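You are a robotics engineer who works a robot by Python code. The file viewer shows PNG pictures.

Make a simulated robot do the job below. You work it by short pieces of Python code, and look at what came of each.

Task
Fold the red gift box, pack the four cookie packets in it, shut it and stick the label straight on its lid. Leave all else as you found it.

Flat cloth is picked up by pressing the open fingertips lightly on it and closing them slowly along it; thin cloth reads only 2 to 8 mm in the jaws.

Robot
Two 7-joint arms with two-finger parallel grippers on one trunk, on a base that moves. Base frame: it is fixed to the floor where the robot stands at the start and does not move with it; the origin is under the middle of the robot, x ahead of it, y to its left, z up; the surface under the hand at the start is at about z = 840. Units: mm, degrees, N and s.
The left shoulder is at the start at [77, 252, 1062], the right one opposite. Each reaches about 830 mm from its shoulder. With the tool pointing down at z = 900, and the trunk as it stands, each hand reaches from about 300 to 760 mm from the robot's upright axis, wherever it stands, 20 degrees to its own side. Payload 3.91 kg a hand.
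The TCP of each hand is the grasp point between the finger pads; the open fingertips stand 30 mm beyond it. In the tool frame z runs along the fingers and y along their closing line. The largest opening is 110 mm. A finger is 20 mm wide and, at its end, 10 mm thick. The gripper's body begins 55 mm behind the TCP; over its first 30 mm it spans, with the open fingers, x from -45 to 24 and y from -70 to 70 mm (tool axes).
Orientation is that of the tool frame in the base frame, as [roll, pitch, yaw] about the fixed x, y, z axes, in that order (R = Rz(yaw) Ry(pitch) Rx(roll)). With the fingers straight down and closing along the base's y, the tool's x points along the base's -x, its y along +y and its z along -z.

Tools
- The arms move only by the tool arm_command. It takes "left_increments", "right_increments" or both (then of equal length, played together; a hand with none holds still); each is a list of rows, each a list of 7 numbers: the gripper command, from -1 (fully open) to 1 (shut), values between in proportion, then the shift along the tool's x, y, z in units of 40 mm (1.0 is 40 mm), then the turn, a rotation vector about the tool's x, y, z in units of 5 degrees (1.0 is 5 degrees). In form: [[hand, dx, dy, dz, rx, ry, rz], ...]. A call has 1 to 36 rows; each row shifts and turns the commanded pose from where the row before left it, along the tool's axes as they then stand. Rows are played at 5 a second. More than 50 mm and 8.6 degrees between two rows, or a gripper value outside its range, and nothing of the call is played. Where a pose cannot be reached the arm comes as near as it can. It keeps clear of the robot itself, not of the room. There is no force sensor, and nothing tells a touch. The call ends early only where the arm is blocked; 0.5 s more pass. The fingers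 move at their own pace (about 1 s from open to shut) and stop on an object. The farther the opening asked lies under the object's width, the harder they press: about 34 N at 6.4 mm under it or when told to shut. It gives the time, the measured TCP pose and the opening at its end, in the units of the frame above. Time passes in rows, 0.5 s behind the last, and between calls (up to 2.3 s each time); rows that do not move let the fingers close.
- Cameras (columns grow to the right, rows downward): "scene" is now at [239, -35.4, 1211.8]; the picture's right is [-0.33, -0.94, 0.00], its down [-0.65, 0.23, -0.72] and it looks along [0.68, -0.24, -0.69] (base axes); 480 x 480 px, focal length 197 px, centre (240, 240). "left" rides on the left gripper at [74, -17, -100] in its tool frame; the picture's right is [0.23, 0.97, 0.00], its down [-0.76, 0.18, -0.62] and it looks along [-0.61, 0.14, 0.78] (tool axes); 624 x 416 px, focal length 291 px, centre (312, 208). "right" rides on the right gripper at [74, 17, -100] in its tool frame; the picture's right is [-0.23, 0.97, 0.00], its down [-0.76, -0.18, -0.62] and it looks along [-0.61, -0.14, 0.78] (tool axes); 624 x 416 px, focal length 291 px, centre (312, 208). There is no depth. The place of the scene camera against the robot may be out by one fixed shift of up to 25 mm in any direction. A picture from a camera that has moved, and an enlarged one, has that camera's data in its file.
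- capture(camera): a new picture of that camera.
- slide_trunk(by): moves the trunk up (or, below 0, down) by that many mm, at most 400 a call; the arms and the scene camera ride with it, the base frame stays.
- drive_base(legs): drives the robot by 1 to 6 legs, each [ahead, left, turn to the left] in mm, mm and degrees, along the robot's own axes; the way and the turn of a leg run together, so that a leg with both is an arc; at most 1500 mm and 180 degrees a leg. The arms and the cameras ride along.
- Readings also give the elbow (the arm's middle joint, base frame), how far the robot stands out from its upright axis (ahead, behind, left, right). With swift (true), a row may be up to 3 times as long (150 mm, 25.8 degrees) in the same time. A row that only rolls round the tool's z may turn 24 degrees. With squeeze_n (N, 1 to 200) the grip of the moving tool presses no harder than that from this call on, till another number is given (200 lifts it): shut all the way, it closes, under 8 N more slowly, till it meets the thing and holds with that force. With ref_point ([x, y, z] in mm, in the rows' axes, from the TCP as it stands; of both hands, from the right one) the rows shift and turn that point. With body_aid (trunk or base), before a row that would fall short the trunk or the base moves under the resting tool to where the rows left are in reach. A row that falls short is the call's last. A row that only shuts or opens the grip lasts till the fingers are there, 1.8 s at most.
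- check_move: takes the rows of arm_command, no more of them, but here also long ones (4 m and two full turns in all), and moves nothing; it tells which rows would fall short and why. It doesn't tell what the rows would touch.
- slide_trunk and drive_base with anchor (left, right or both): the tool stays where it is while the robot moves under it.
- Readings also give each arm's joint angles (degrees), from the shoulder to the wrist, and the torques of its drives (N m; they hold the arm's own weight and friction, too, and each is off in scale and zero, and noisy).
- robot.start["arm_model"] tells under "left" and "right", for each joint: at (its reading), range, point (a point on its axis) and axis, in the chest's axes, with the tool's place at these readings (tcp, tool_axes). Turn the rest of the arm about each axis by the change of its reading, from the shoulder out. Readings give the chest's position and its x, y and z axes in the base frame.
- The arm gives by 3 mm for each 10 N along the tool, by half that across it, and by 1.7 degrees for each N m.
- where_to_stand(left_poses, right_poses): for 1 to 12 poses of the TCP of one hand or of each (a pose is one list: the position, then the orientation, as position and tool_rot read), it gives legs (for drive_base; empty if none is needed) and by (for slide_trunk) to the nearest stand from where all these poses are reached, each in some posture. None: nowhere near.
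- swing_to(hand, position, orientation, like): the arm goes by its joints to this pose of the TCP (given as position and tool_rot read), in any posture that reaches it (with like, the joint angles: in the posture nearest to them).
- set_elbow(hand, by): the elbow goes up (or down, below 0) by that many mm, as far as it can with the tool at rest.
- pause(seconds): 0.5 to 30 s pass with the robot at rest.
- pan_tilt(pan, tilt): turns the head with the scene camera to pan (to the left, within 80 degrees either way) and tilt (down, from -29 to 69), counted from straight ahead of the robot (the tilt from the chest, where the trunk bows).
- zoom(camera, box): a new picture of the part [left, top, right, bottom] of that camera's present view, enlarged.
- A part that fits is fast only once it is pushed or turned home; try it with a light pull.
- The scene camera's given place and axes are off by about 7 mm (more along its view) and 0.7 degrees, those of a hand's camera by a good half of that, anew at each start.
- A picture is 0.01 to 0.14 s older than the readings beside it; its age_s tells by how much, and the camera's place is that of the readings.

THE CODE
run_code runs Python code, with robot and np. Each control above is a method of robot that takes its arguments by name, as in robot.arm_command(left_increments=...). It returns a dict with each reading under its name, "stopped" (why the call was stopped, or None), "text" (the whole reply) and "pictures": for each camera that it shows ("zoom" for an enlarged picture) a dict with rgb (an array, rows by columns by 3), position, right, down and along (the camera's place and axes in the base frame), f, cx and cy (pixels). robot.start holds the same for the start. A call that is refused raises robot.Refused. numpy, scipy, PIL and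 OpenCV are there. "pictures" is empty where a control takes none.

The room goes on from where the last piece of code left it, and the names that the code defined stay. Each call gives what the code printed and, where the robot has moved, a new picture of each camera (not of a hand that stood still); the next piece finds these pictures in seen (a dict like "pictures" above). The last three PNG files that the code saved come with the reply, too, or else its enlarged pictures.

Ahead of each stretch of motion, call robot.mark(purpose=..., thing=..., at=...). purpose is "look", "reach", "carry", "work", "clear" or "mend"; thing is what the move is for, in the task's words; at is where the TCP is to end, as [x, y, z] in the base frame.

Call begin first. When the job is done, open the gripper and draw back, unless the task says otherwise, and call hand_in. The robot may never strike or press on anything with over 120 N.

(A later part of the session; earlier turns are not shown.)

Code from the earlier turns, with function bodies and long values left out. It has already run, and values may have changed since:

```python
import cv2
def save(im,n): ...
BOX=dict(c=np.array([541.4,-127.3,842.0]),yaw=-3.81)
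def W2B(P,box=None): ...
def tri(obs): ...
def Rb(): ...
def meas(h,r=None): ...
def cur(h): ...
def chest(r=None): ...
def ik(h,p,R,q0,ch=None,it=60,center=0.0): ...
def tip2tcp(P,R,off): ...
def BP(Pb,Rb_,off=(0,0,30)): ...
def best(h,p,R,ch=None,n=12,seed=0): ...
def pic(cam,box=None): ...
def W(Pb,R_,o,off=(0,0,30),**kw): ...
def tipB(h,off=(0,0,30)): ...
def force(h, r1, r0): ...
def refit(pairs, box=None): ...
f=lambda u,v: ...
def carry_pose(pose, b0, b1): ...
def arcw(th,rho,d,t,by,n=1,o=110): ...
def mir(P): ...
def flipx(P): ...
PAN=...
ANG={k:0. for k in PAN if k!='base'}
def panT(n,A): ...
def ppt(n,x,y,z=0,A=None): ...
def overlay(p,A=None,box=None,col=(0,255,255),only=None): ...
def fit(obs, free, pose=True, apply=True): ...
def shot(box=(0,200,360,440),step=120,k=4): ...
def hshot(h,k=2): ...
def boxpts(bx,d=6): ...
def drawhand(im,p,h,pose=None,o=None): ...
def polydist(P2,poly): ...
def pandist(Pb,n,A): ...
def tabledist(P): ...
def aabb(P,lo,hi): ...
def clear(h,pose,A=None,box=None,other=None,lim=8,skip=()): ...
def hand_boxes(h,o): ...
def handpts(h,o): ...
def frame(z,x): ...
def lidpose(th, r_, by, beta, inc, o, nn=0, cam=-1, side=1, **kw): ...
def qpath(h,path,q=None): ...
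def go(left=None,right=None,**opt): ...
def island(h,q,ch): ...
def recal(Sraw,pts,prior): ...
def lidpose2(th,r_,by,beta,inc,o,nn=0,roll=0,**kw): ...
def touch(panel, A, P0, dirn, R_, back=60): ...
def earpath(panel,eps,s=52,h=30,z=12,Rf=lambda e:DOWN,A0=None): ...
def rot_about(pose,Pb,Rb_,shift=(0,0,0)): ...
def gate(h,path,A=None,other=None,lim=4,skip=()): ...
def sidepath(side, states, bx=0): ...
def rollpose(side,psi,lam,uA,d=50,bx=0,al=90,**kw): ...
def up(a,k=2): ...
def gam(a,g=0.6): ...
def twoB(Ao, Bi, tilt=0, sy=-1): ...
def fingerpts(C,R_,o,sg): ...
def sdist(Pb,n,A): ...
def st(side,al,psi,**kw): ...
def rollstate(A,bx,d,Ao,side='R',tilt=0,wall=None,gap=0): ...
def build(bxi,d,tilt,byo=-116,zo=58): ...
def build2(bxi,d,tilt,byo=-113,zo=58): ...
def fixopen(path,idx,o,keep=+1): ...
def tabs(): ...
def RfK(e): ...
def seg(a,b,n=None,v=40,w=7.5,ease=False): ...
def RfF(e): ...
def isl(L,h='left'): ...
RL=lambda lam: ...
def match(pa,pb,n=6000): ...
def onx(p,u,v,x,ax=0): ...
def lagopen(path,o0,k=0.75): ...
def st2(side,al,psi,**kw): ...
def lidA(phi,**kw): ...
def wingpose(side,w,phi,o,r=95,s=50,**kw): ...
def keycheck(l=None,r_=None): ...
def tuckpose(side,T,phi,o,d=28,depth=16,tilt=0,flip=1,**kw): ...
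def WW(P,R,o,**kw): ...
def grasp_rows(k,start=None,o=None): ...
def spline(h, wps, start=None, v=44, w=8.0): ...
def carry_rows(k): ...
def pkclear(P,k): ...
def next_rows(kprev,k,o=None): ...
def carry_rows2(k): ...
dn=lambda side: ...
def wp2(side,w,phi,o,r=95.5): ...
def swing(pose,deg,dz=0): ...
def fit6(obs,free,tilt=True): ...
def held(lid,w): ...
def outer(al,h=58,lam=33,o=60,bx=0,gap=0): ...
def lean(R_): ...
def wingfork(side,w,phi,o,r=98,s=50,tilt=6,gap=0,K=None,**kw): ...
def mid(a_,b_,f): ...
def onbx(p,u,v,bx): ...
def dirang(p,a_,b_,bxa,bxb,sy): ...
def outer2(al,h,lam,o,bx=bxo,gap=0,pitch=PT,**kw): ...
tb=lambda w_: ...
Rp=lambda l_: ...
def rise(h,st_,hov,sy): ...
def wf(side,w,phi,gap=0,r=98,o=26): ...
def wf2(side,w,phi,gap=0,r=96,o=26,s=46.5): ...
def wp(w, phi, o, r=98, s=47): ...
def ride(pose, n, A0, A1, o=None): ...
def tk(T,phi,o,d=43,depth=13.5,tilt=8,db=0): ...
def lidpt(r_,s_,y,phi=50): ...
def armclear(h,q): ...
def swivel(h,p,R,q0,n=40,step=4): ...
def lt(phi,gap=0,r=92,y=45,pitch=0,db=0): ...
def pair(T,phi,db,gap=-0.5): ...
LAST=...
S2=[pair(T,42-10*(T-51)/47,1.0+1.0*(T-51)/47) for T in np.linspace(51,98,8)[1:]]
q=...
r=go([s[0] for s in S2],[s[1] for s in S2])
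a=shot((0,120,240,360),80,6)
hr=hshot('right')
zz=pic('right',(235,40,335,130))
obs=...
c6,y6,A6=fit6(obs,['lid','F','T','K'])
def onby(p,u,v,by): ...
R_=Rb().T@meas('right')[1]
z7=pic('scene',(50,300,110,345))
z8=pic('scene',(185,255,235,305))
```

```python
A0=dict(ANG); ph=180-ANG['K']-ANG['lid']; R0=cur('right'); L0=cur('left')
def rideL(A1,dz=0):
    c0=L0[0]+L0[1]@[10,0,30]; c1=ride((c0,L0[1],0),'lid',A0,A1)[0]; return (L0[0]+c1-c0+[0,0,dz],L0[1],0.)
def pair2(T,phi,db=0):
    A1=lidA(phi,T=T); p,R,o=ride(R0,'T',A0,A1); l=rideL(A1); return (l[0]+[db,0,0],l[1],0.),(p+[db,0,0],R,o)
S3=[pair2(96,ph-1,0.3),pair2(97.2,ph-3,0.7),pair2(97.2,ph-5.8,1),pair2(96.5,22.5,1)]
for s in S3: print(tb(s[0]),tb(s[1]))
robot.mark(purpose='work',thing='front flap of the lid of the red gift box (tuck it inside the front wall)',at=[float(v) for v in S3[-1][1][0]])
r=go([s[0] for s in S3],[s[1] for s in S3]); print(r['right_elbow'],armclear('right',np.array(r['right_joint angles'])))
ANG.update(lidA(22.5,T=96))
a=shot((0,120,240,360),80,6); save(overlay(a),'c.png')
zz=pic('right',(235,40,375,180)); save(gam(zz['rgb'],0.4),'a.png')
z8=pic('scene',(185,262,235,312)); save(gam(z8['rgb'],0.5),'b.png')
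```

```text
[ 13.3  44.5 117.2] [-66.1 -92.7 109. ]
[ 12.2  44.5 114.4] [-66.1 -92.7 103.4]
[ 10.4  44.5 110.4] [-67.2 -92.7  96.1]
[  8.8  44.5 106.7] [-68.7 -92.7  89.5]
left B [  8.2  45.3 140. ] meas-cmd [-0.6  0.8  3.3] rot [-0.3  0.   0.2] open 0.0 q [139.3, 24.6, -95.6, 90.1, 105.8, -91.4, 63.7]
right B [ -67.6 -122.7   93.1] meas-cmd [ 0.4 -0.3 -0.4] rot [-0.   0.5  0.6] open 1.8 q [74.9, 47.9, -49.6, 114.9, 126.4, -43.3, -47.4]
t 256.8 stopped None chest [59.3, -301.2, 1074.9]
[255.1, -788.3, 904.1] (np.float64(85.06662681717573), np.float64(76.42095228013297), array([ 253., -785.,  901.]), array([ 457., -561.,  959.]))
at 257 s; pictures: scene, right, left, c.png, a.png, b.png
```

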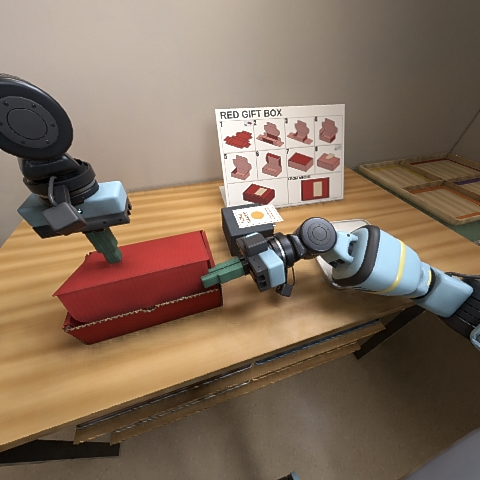

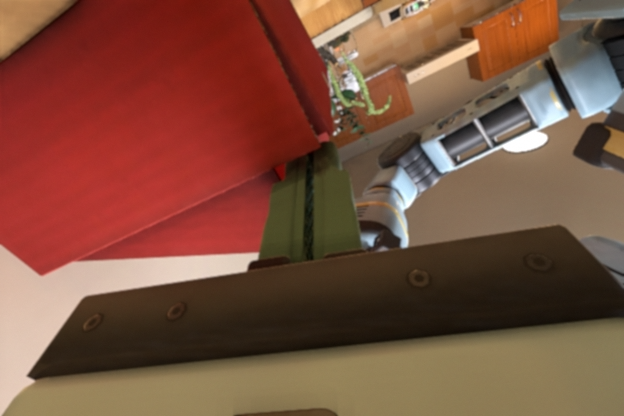

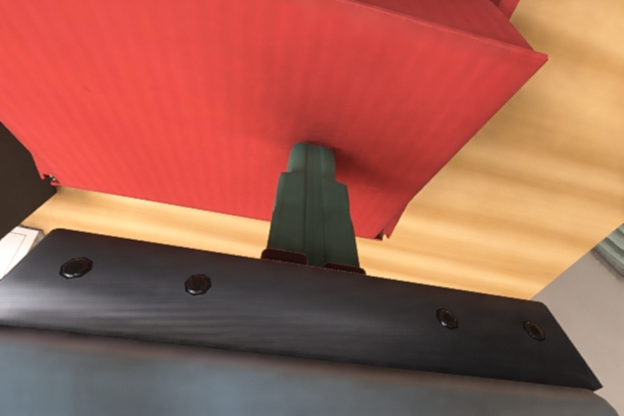

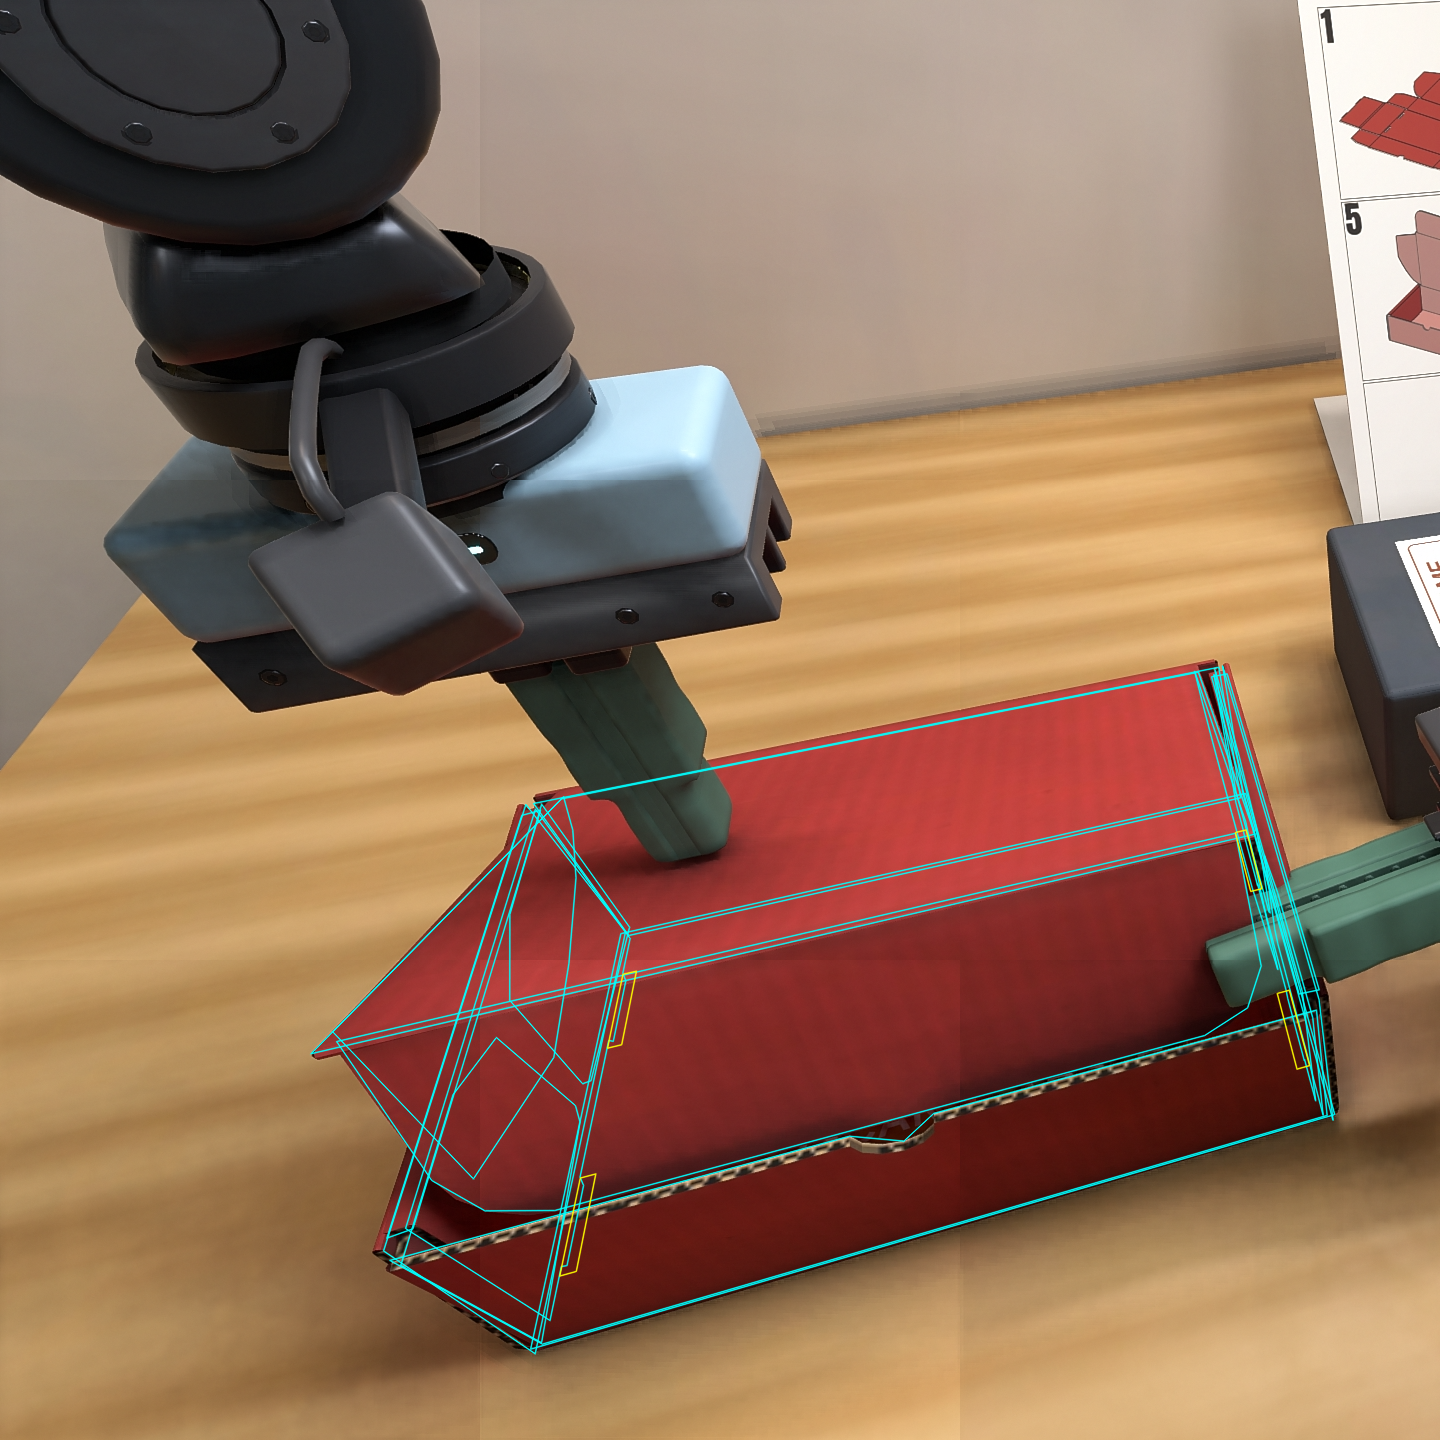

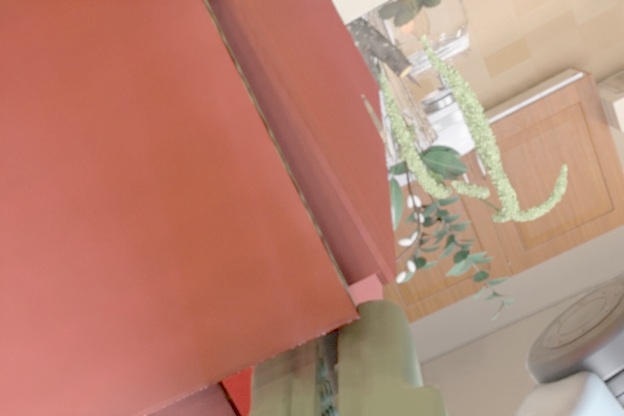

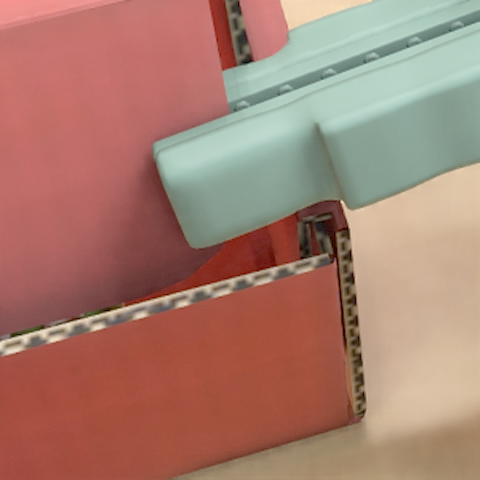

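```python
A0=dict(ANG); R0=cur('right'); L0=cur('left')
Lp=[rideL(lidA(p)) for p in(20.8,20,17.5,15,12,8,4,0.5,-1)]
zt=R0[1][:,2]
Rr=[R0,R0,(R0[0]+[-0.7,0,0],R0[1],6.5),(R0[0]+[-1.5,0,0.5]-zt*4,R0[1],6.5),(R0[0]+[-1.8,0,1]-zt*28,R0[1],6.5),(R0[0]+[-2,0,8]-zt*50,R0[1],10.)]
for w_ in Lp: print(tb(w_))
print(ppt('lid',243,45,-2.7,lidA(0)))
q=np.array(LAST['right_joint angles'])
for w_ in Rr: q,e,m=ik('right',w_[0],w_[1],q,it=16,center=2)
print(armclear('right',q))
robot.mark(purpose='work',thing='lid of the red gift box (press it shut)',at=[float(v) for v in Lp[-1][0]])
r=go(Lp,Rr); print(tipB('left'),tipB('right'),r['left_joint torques'],r['right_elbow'])
ANG.update(lidA(0,T=83,WL=89,WR=89))
a=shot((0,120,240,360),80,6); save(overlay(a),'c.png')
hl=hshot('left'); save(overlay(hl),'a.png')
hr=hshot('right'); save(overlay(hr),'b.png')
```

```text
[  7.8  44.5 104.2]
[  7.3  44.5 103. ]
[ 6.  44.5 99.2]
[ 4.9 44.5 95.4]
[ 3.8 44.5 90.8]
[ 2.6 44.5 84.5]
[ 1.9 44.5 78.2]
[ 1.7 44.5 72.7]
[ 1.7 44.5 70.3]
[-8.9  45.   73.11]
(np.float64(98.23761601773192), np.float64(90.72973670274543), array([ 226., -805.,  905.]), array([ 453., -609.,  976.]))
left B [  1.5  44.8 106. ] meas-cmd [-0.2  0.3  5.7] rot [-0.3  0.2  0.2] open 0.0 q [136.6, 25.6, -96.5, 93.6, 103.1, -88.7, 65.8]
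right B [ -67.7 -173.3  108.6] meas-cmd [ 1.1 -1.3  0.4] rot [-0.3  0.2  0.6] open 10.0 q [73.4, 54.7, -44.3, 115.5, 133.8, -48.0, -51.2]
t 258.9 stopped None chest [59.8, -300.4, 1072.5]
[ 1.4 44.7 76. ] [ -68.7 -143.6  104.4] [25.05, 1.12, 5.61, -3.16, -0.37, -0.27, -0.03] [230.4, -813.9, 918.9]
at 259 s; pictures: scene, right, left, c.png, a.png, b.png
```

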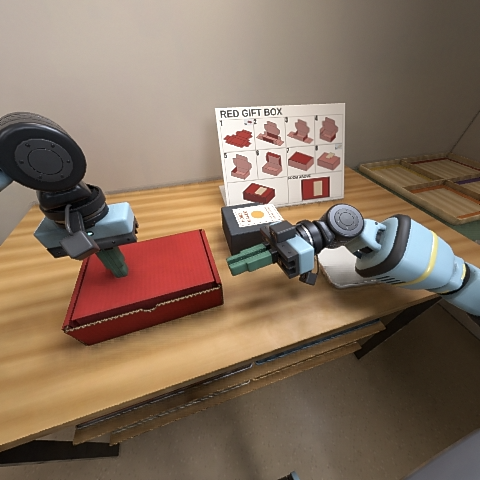

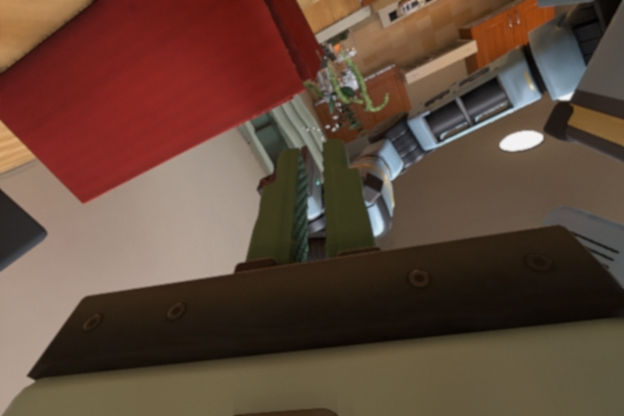

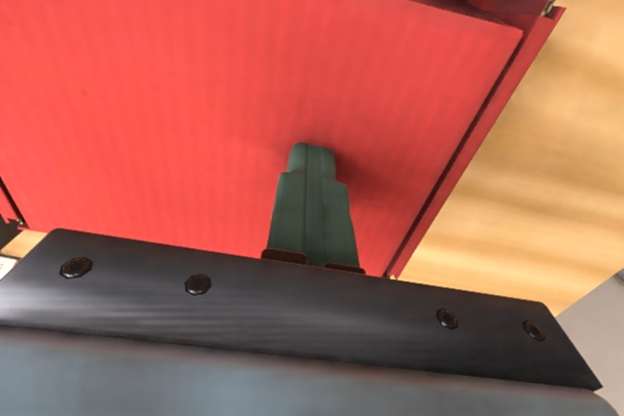

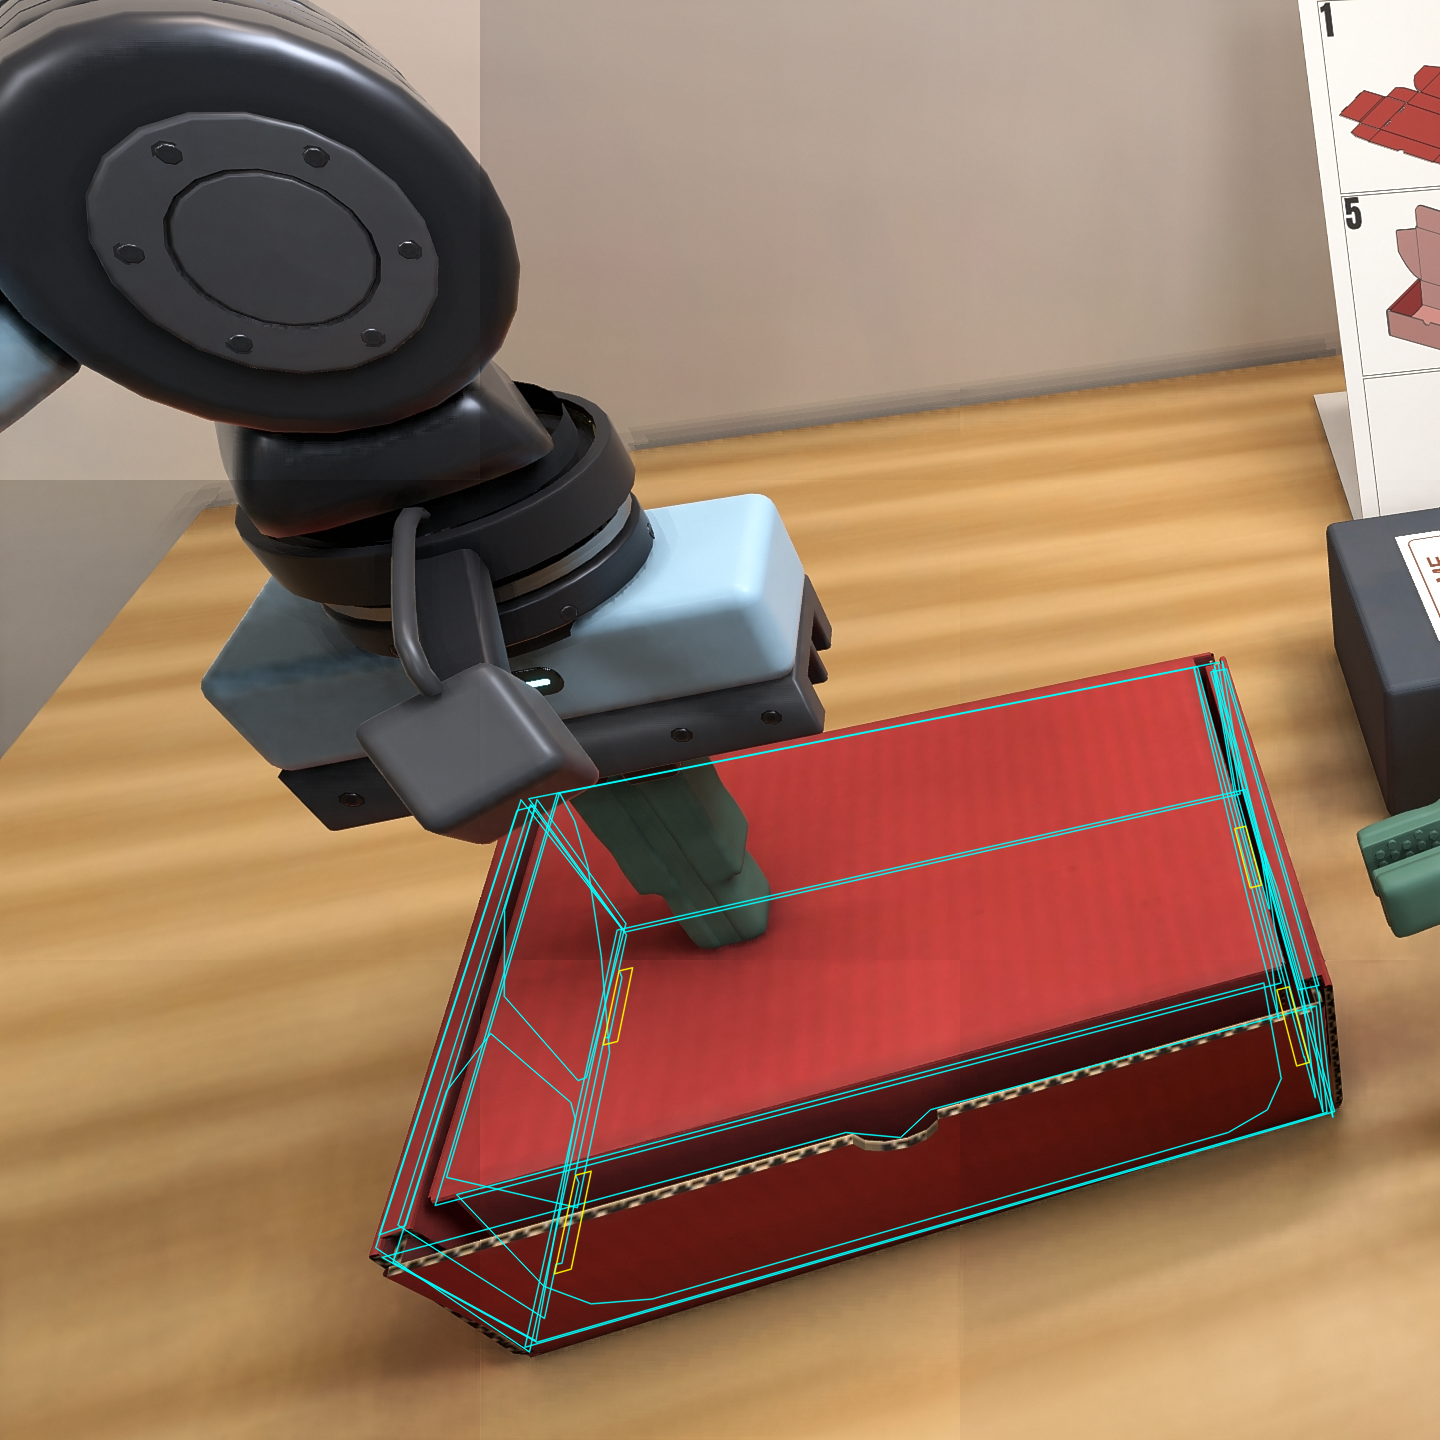

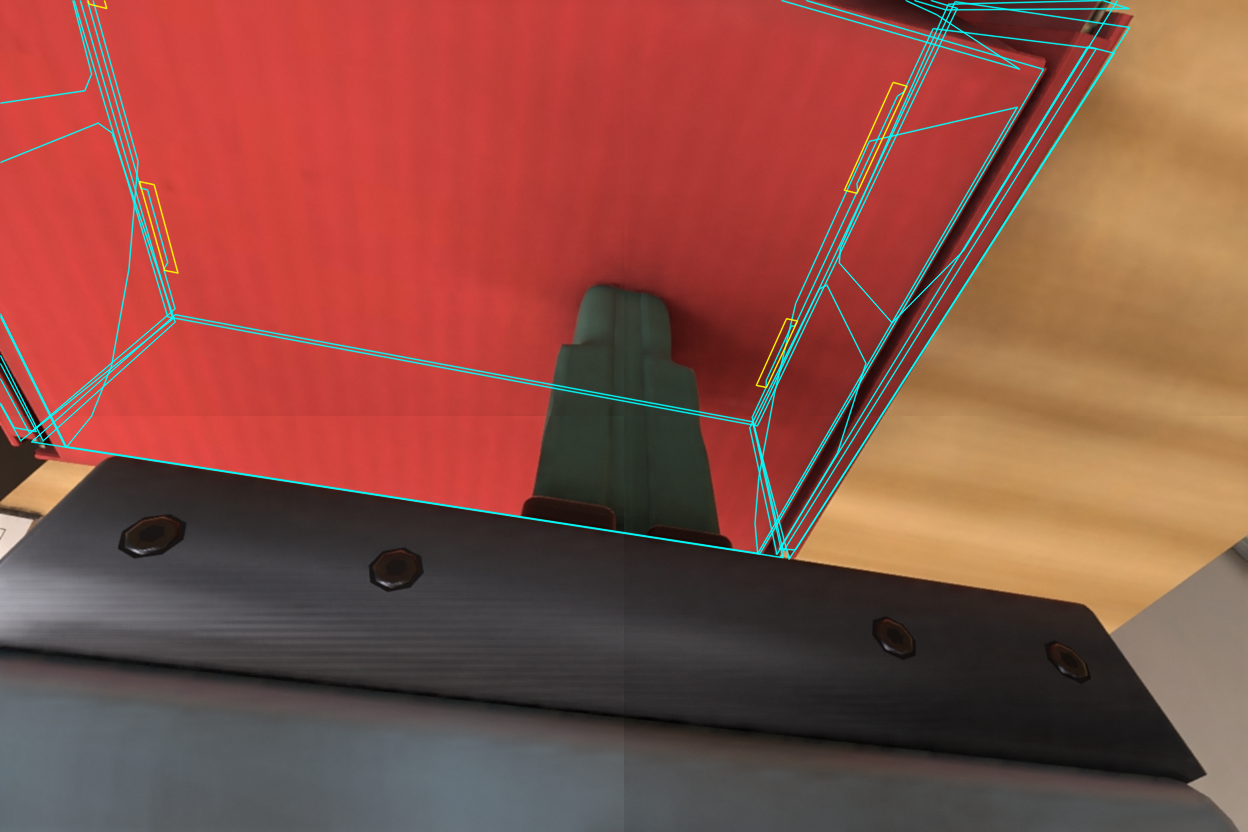

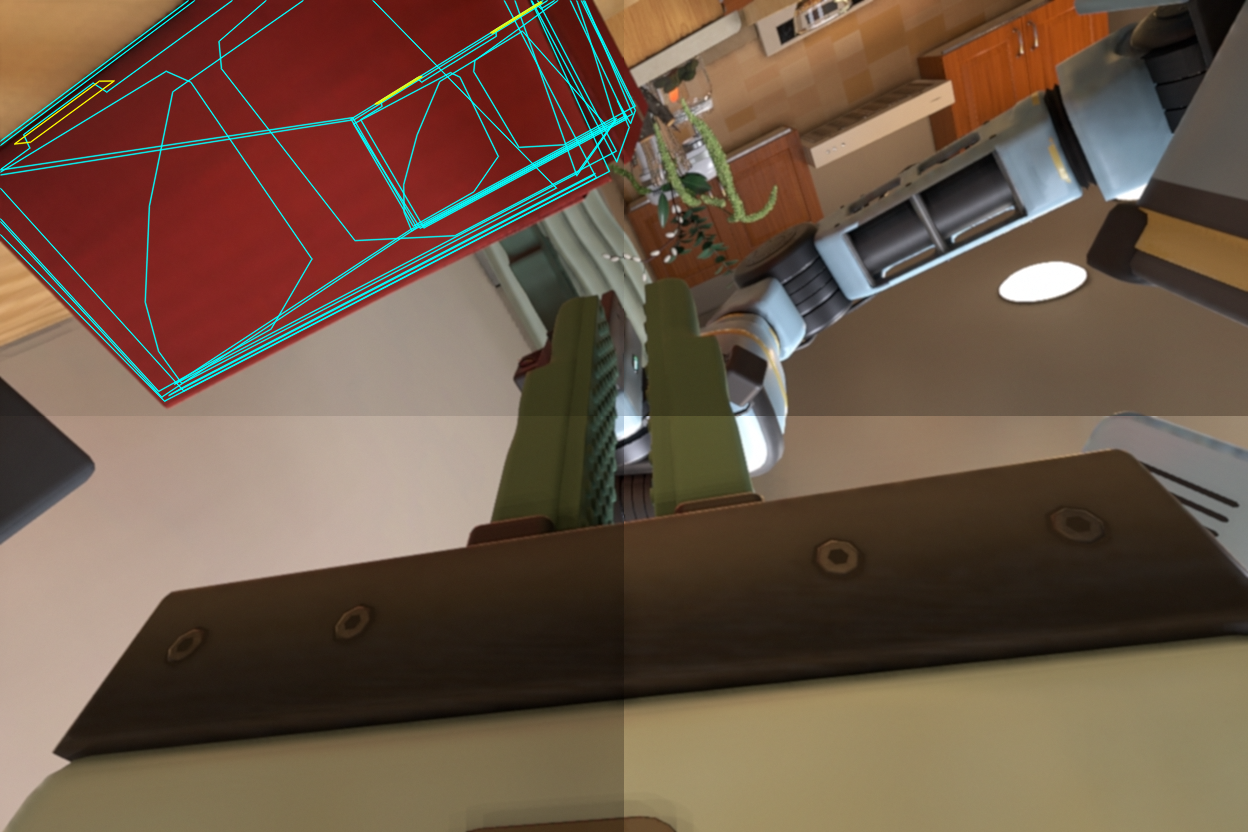

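```python
s=shot((0,120,240,360),80,6); save(s['rgb'],'a.png')
r_=hshot('right'); save(r_['rgb'],'b.png')
l_=hshot('left'); save(l_['rgb'],'c.png')
print(tipB('left'),tipB('right'))
for k in ['left_joints','right_joints','left_torques','right_torques']:
    print(k, LAST.get(k))
print([k for k in LAST.keys()])
```

```text
[ 1.4 44.7 76. ] [ -68.7 -143.6  104.4]
left_joints None
right_joints None
left_torques None
right_torques None
['stopped', 'text', 'clock', 'left_position', 'left_tool_rot', 'left_opening', 'left_joint angles', 'left_joint torques', 'left_elbow', 'right_position', 'right_tool_rot', 'right_opening', 'right_joint angles', 'right_joint torques', 'right_elbow', "left joints allow a turn about the tool's z of", "right joints allow a turn about the tool's z of", 'trunk travel left (down, up)', 'robot x, y, heading', 'stands out', 'chest position', 'chest axes', 'head pan, tilt', 'pictures']
at 259 s; pictures: a.png, b.png, c.png
```

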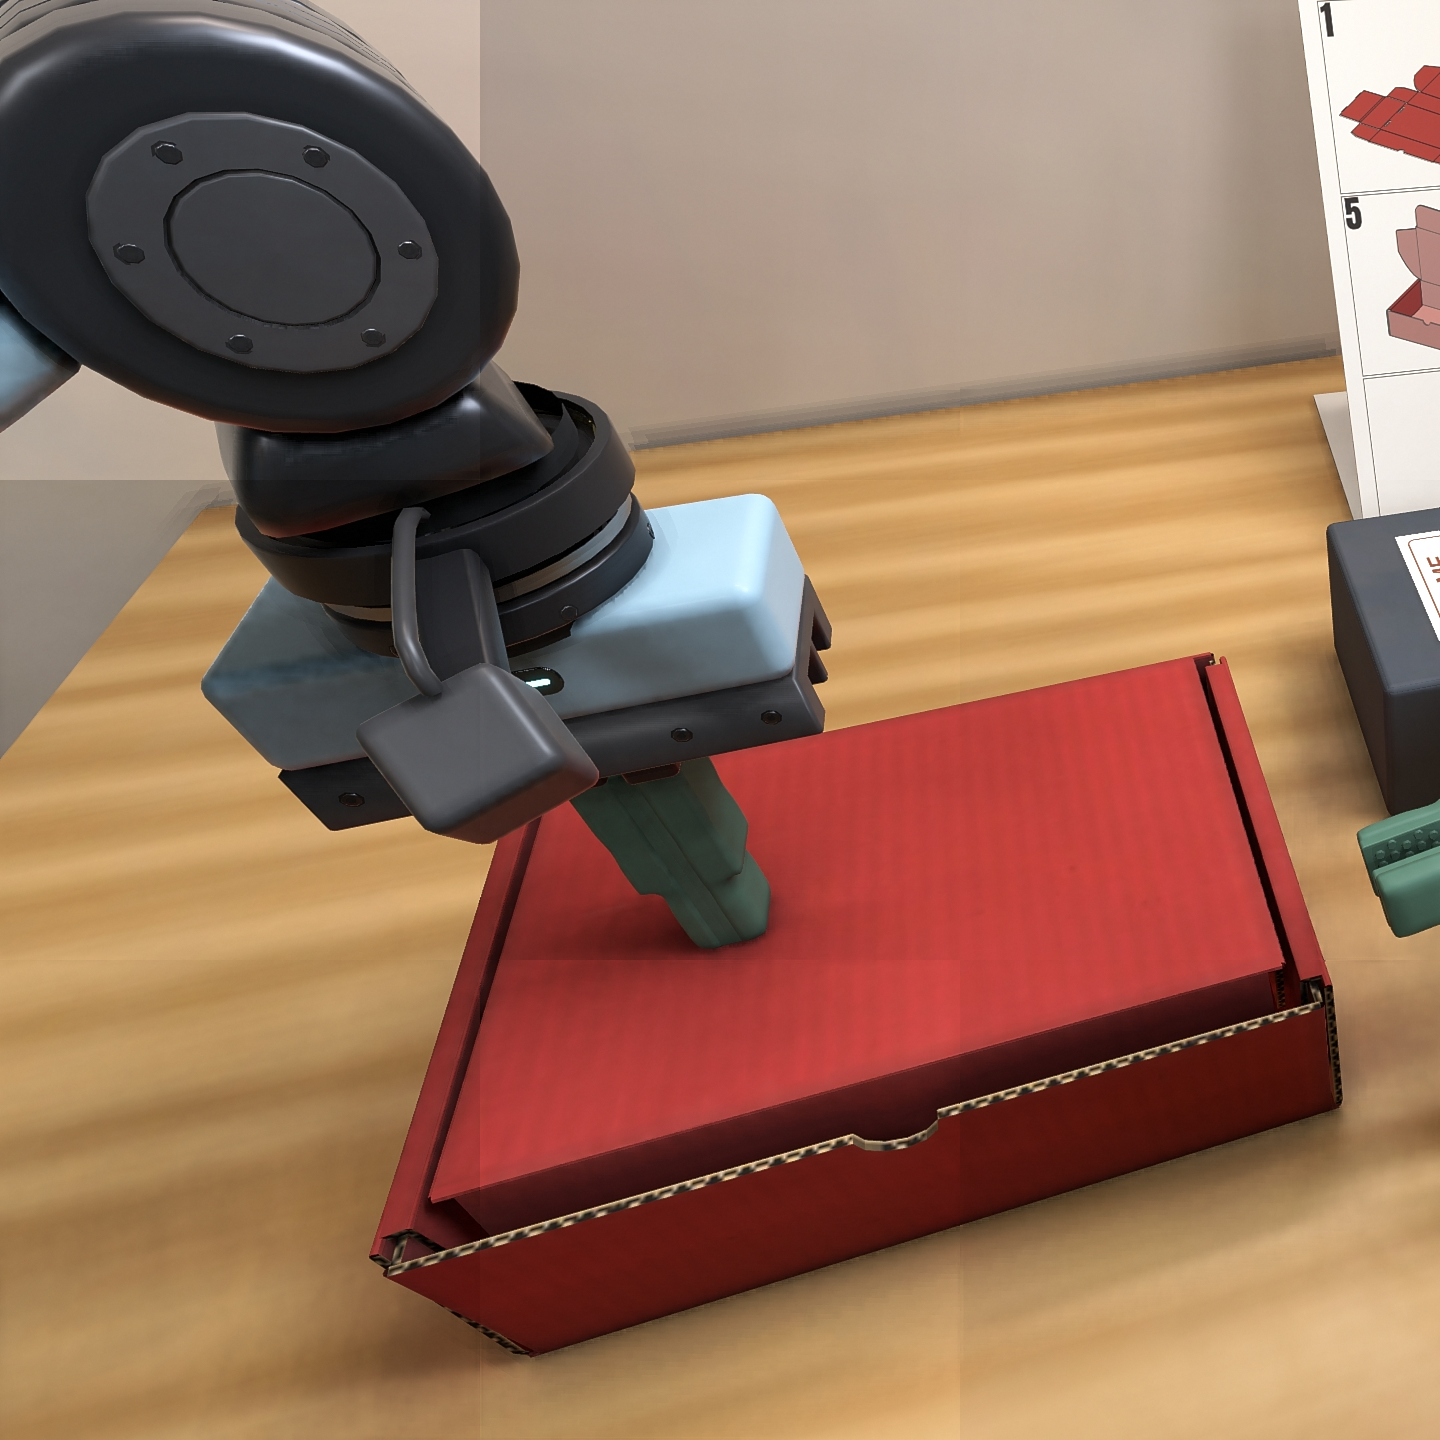

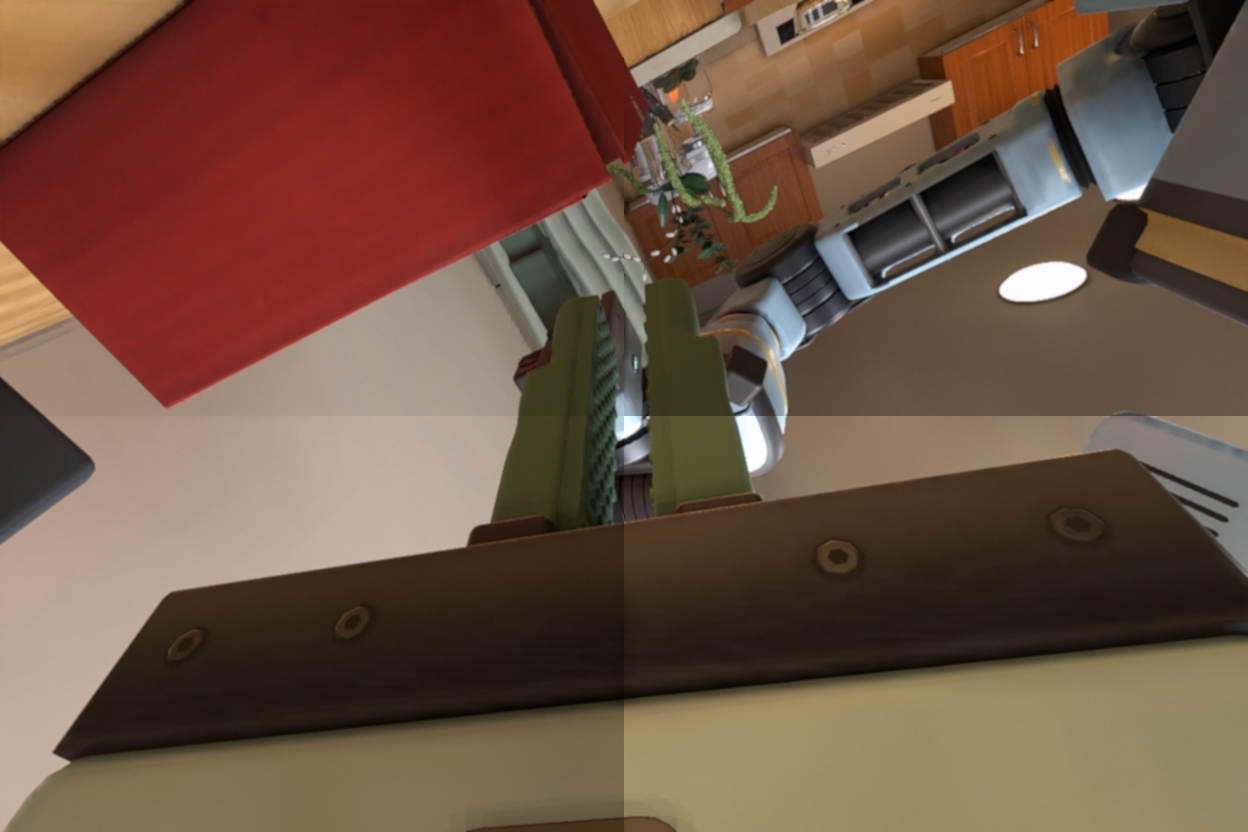

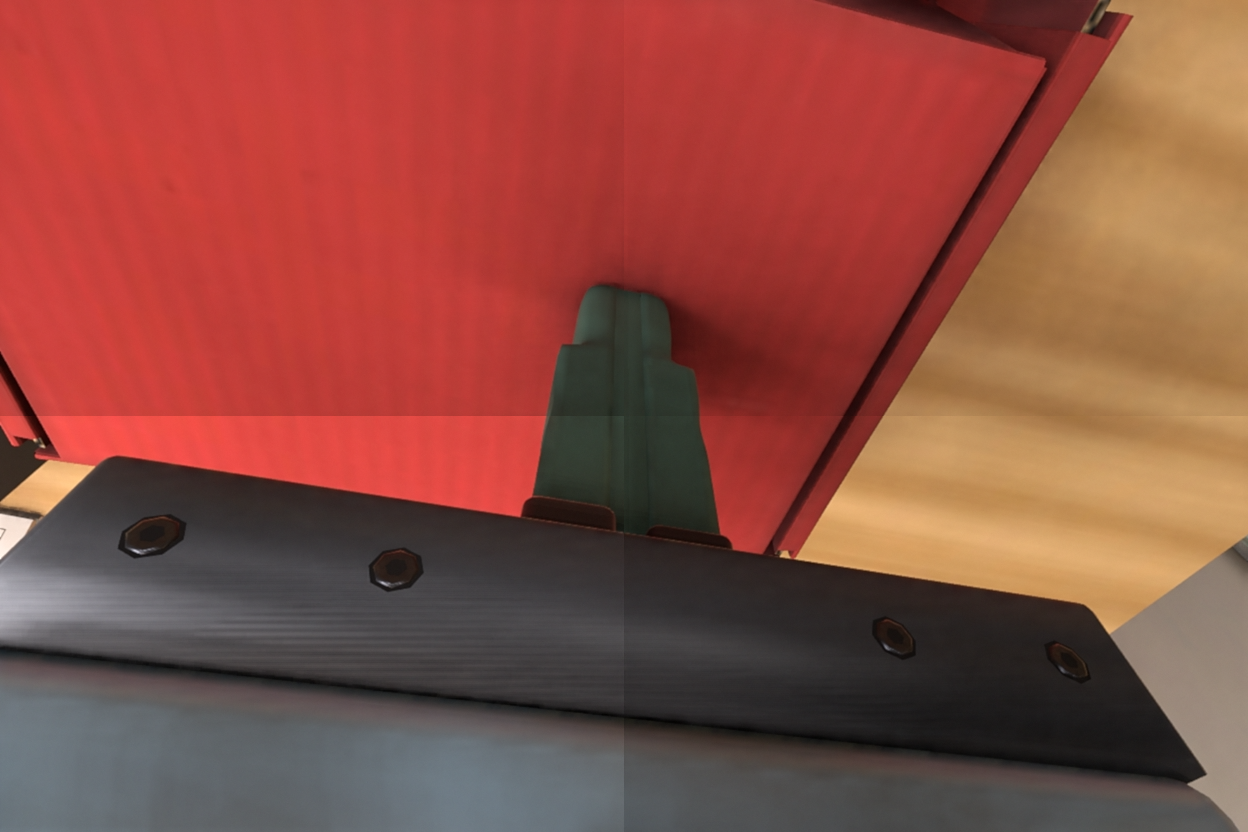

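```python
for n in PAN: print(n, PAN[n])
im=overlay(s,lidA(1,K=85,F=85),only=['lid','F','SL','SR']); save(im,'a.png')
print(LAST['left_joint angles'],LAST['left_joint torques'],LAST['robot x, y, heading'],LAST['chest position'],LAST['trunk travel left (down, up)'])
```

```text
base (None, None, None, [(-79, -123), (79, -123), (79, 123), (-79, 123)])
F ('base', (-79, 0), (0, 1, 0), [(-79, -120.5), (-151.8, -120.5), (-151.8, -11), (-141, 0), (-151.8, 11), (-151.8, 120.5), (-79, 120.5)])
K ('base', (79, 0), (0, -1, 0), [(79, -120.5), (151.5, -120.5), (151.5, 120.5), (79, 120.5)])
lid ('K', (151.5, 0), (0, -1, 0), [(151.5, -112.4), (305, -112.4), (305, 112.4), (151.5, 112.4)])
T ('lid', (305, 0), (0, -1, 0), [(305, -107.3), (352, -107.3), (366, -101), (372, -87), (372, 87), (366, 101), (352, 107.3), (305, 107.3)])
WL ('lid', (0, 112), (1, 0, 0), [(152.5, 112), (155, 124), (165, 138), (190, 158), (219.2, 175.7), (276.4, 175.7), (298, 112)])
WR ('lid', (0, -112), (-1, 0, 0), [(152.5, -112), (155, -124), (165, -138), (190, -158), (219.2, -175.7), (276.4, -175.7), (298, -112)])
KL ('K', (0, 120), (1, 0, 0), [(82.3, 120), (82.3, 191), (86.5, 195), (133.8, 195), (146.4, 169.5), (149.7, 120)])
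KR ('K', (0, -120), (-1, 0, 0), [(82.3, -120), (82.3, -191), (86.5, -195), (133.8, -195), (146.4, -169.5), (149.7, -120)])
FL ('F', (0, 120), (1, 0, 0), [(-82.3, 120), (-82.3, 191), (-86.5, 195), (-133.8, 195), (-146.4, 169.5), (-149.7, 120)])
FR ('F', (0, -120), (-1, 0, 0), [(-82.3, -120), (-82.3, -191), (-86.5, -195), (-133.8, -195), (-146.4, -169.5), (-149.7, -120)])
OL ('base', (0, 123), (1, 0, 0), [(-80.3, 123), (-80.3, 196.8), (80.3, 196.8), (80.3, 123)])
SL ('OL', (0, 196.8), (1, 0, 0), [(-76.2, 196.8), (-76, 203), (76, 203), (76.2, 196.8)])
IL ('SL', (0, 203), (1, 0, 0), [(-76, 203), (-73.1, 274.1), (-56.5, 274.1), (-55, 277), (-28, 277), (-26.5, 274.1), (26.5, 274.1), (28, 277), (55, 277), (56.5, 274.1), (73.1, 274.1), (76, 203)])
OR ('base', (0, -123), (-1, 0, 0), [(-80.3, -123), (-80.3, -196.8), (80.3, -196.8), (80.3, -123)])
SR ('OR', (0, -196.8), (-1, 0, 0), [(-76.2, -196.8), (-76, -203), (76, -203), (76.2, -196.8)])
IR ('SR', (0, -203), (-1, 0, 0), [(-76, -203), (-73.1, -274.1), (-56.5, -274.1), (-55, -277), (-28, -277), (-26.5, -274.1), (26.5, -274.1), (28, -277), (55, -277), (56.5, -274.1), (73.1, -274.1), (76, -203)])
[136.6, 25.6, -96.5, 93.6, 103.1, -88.7, 65.8] [25.05, 1.12, 5.61, -3.16, -0.37, -0.27, -0.03] [-0.6, -299.4, -0.2] [59.8, -300.4, 1072.5] [-326.0, 189.0]
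at 259 s; pictures: a.png
```

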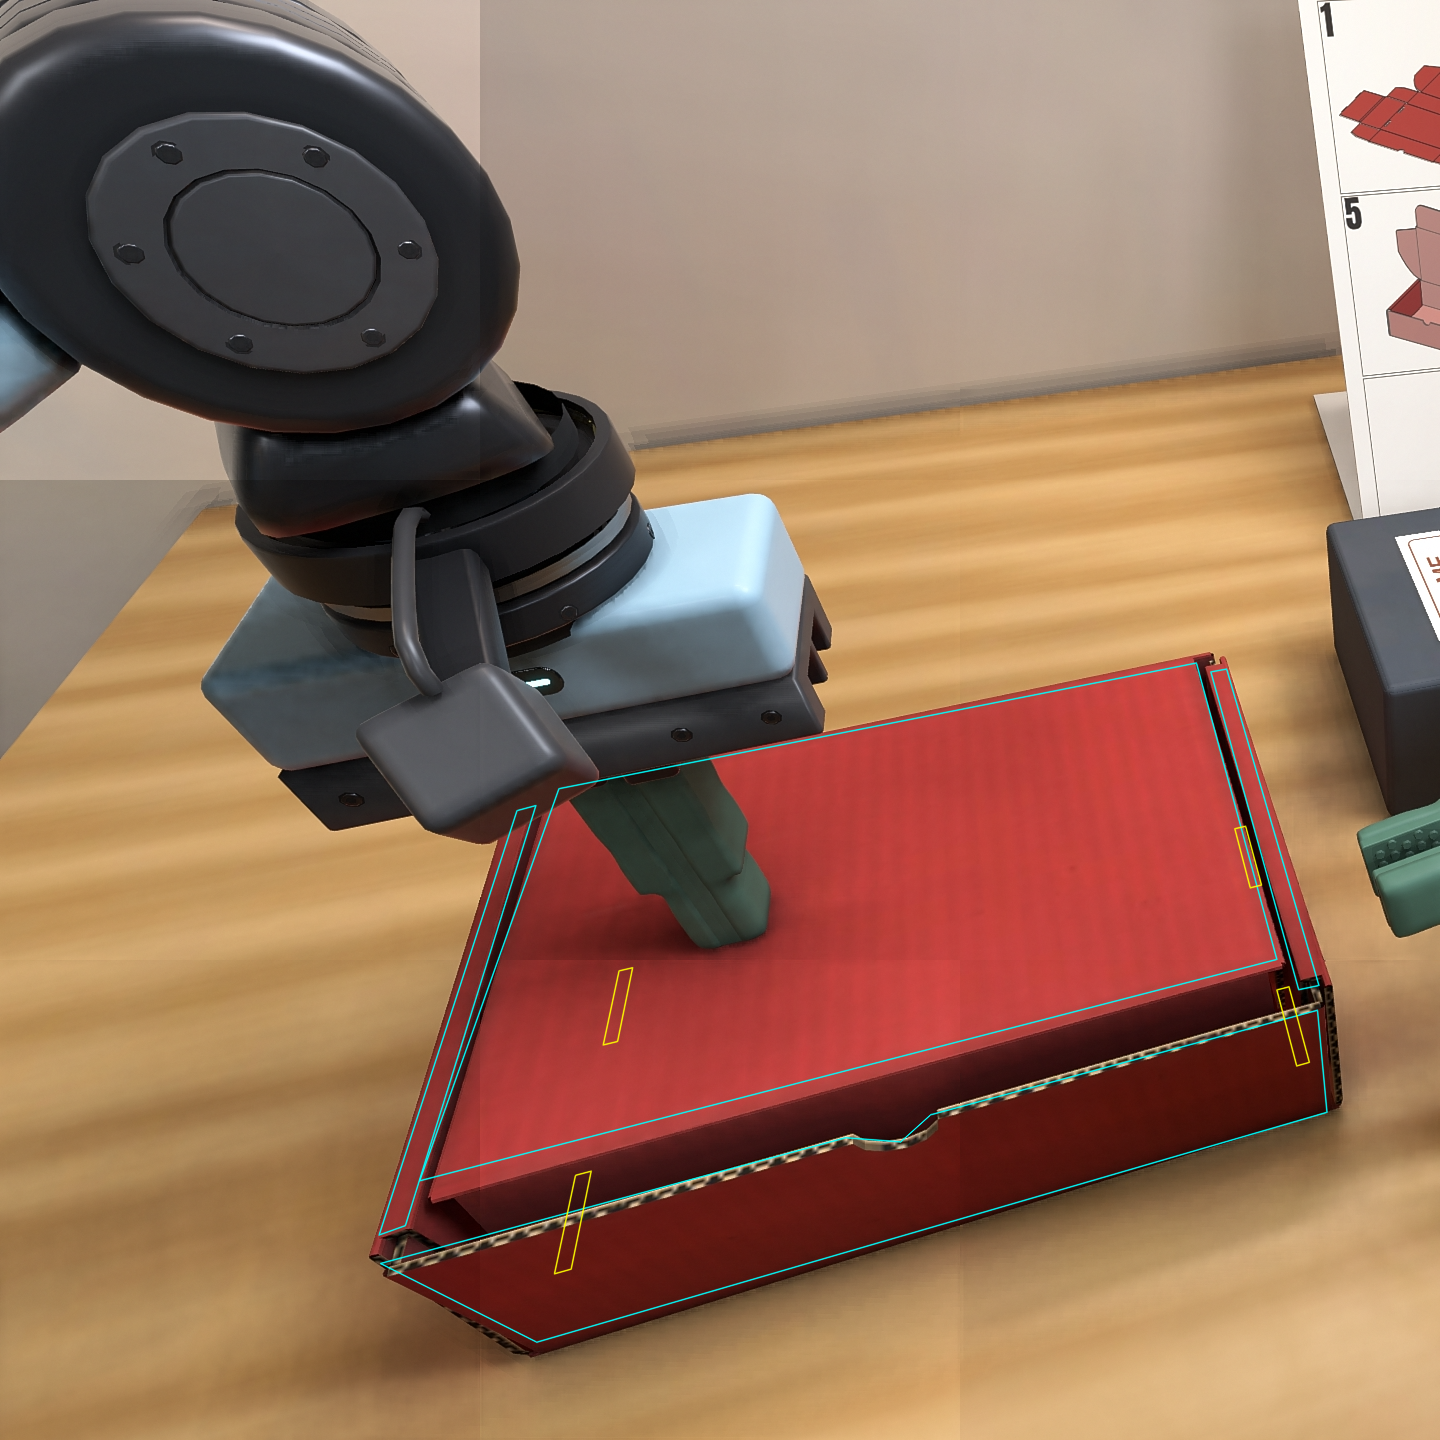

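```python
a=pic('scene',(52,305,92,345)); b=pic('scene',(195,265,235,305))
save(np.hstack([gam(a['rgb']),gam(b['rgb'])]) if False else np.hstack([cv2.resize(a['rgb'],(720,720),interpolation=cv2.INTER_CUBIC),cv2.resize(b['rgb'],(720,720),interpolation=cv2.INTER_CUBIC)]),'a.png')
# triangulate lid front-left corner with scene + left camera
P=tri([(s,430,1198),(l_,1046,66)]) if True else None
print(P)
```

```text
(array([ 455.46, -138.38,  917.15]), [array([ 3.2, -0.2]), array([3.5, 0.8])])
at 259 s; pictures: a.png
```

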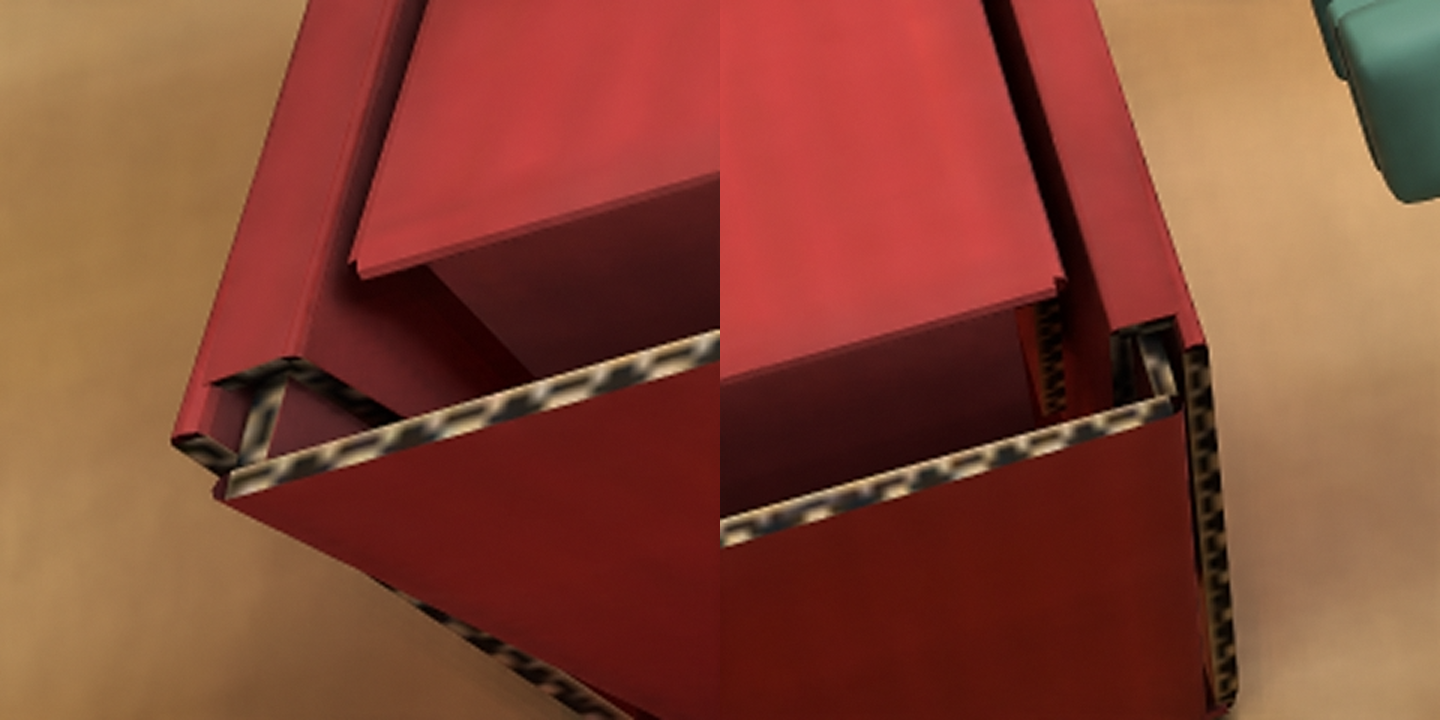

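```python
p0,R0,o0=cur('left')
robot.mark(purpose='work',thing='red gift box lid',at=[float(v) for v in p0+[0,0,-2.5]])
rows=[(p0+[0,0,dz],R0,0) for dz in (-1.25,-2.5,-2.5)]
r=go(left=rows); print(r['stopped'],tipB('left'),LAST['left_joint torques'])
s1=pic('scene',(52,305,92,345)); s1b=pic('scene',(195,265,235,305))
robot.mark(purpose='clear',thing='red gift box lid',at=[float(v) for v in p0+[0,0,8]])
rows=[(p0+[0,0,dz],R0,0) for dz in (0,2,4,6,8)]
r=go(left=rows); print(r['stopped'],tipB('left'),LAST['left_joint torques'])
s2=pic('scene',(52,305,92,345)); s2b=pic('scene',(195,265,235,305))
rs_=lambda p:cv2.resize(p['rgb'],(600,600),interpolation=cv2.INTER_CUBIC)
save(np.vstack([np.hstack([rs_(s1),rs_(s1b)]),np.hstack([rs_(s2),rs_(s2b)])]),'a.png')
s=shot((0,120,240,360),80,6); save(s['rgb'],'b.png')
l_=hshot('left'); save(l_['rgb'],'c.png')
```

```text
left B [  1.6  44.1 104.1] meas-cmd [-0.  -0.4  6.3] rot [-0.3  0.1  0.2] open 0.0 q [136.4, 25.6, -96.6, 93.6, 102.9, -88.6, 65.9]
right B [ -67.9 -173.1  108.5] meas-cmd [ 0.9 -1.1  0.3] rot [-0.3  0.2  0.6] open 10.0 q [73.4, 54.7, -44.3, 115.5, 133.8, -48.0, -51.2]
t 259.6 stopped None chest [59.6, -300.3, 1072.5]
None [ 1.6 44.  74.1] [24.65, 0.6, 5.79, -1.59, -0.27, -0.08, 0.04]
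left B [  1.2  45.6 111.2] meas-cmd [-0.5  1.1  2.9] rot [-0.3  0.1  0.2] open 0.0 q [137.1, 25.6, -96.9, 93.5, 103.6, -88.7, 65.7]
right B [ -67.4 -173.2  108.3] meas-cmd [ 1.4 -1.2  0.1] rot [-0.3  0.2  0.4] open 10.0 q [73.1, 54.6, -44.4, 115.3, 133.8, -48.1, -51.6]
t 260.9 stopped None chest [60.1, -301.0, 1075.3]
None [ 1.2 45.5 81.2] [28.08, 0.86, 6.35, -1.85, 0.08, -0.24, 0.11]
at 261 s; pictures: scene, left, a.png, b.png, c.png
```

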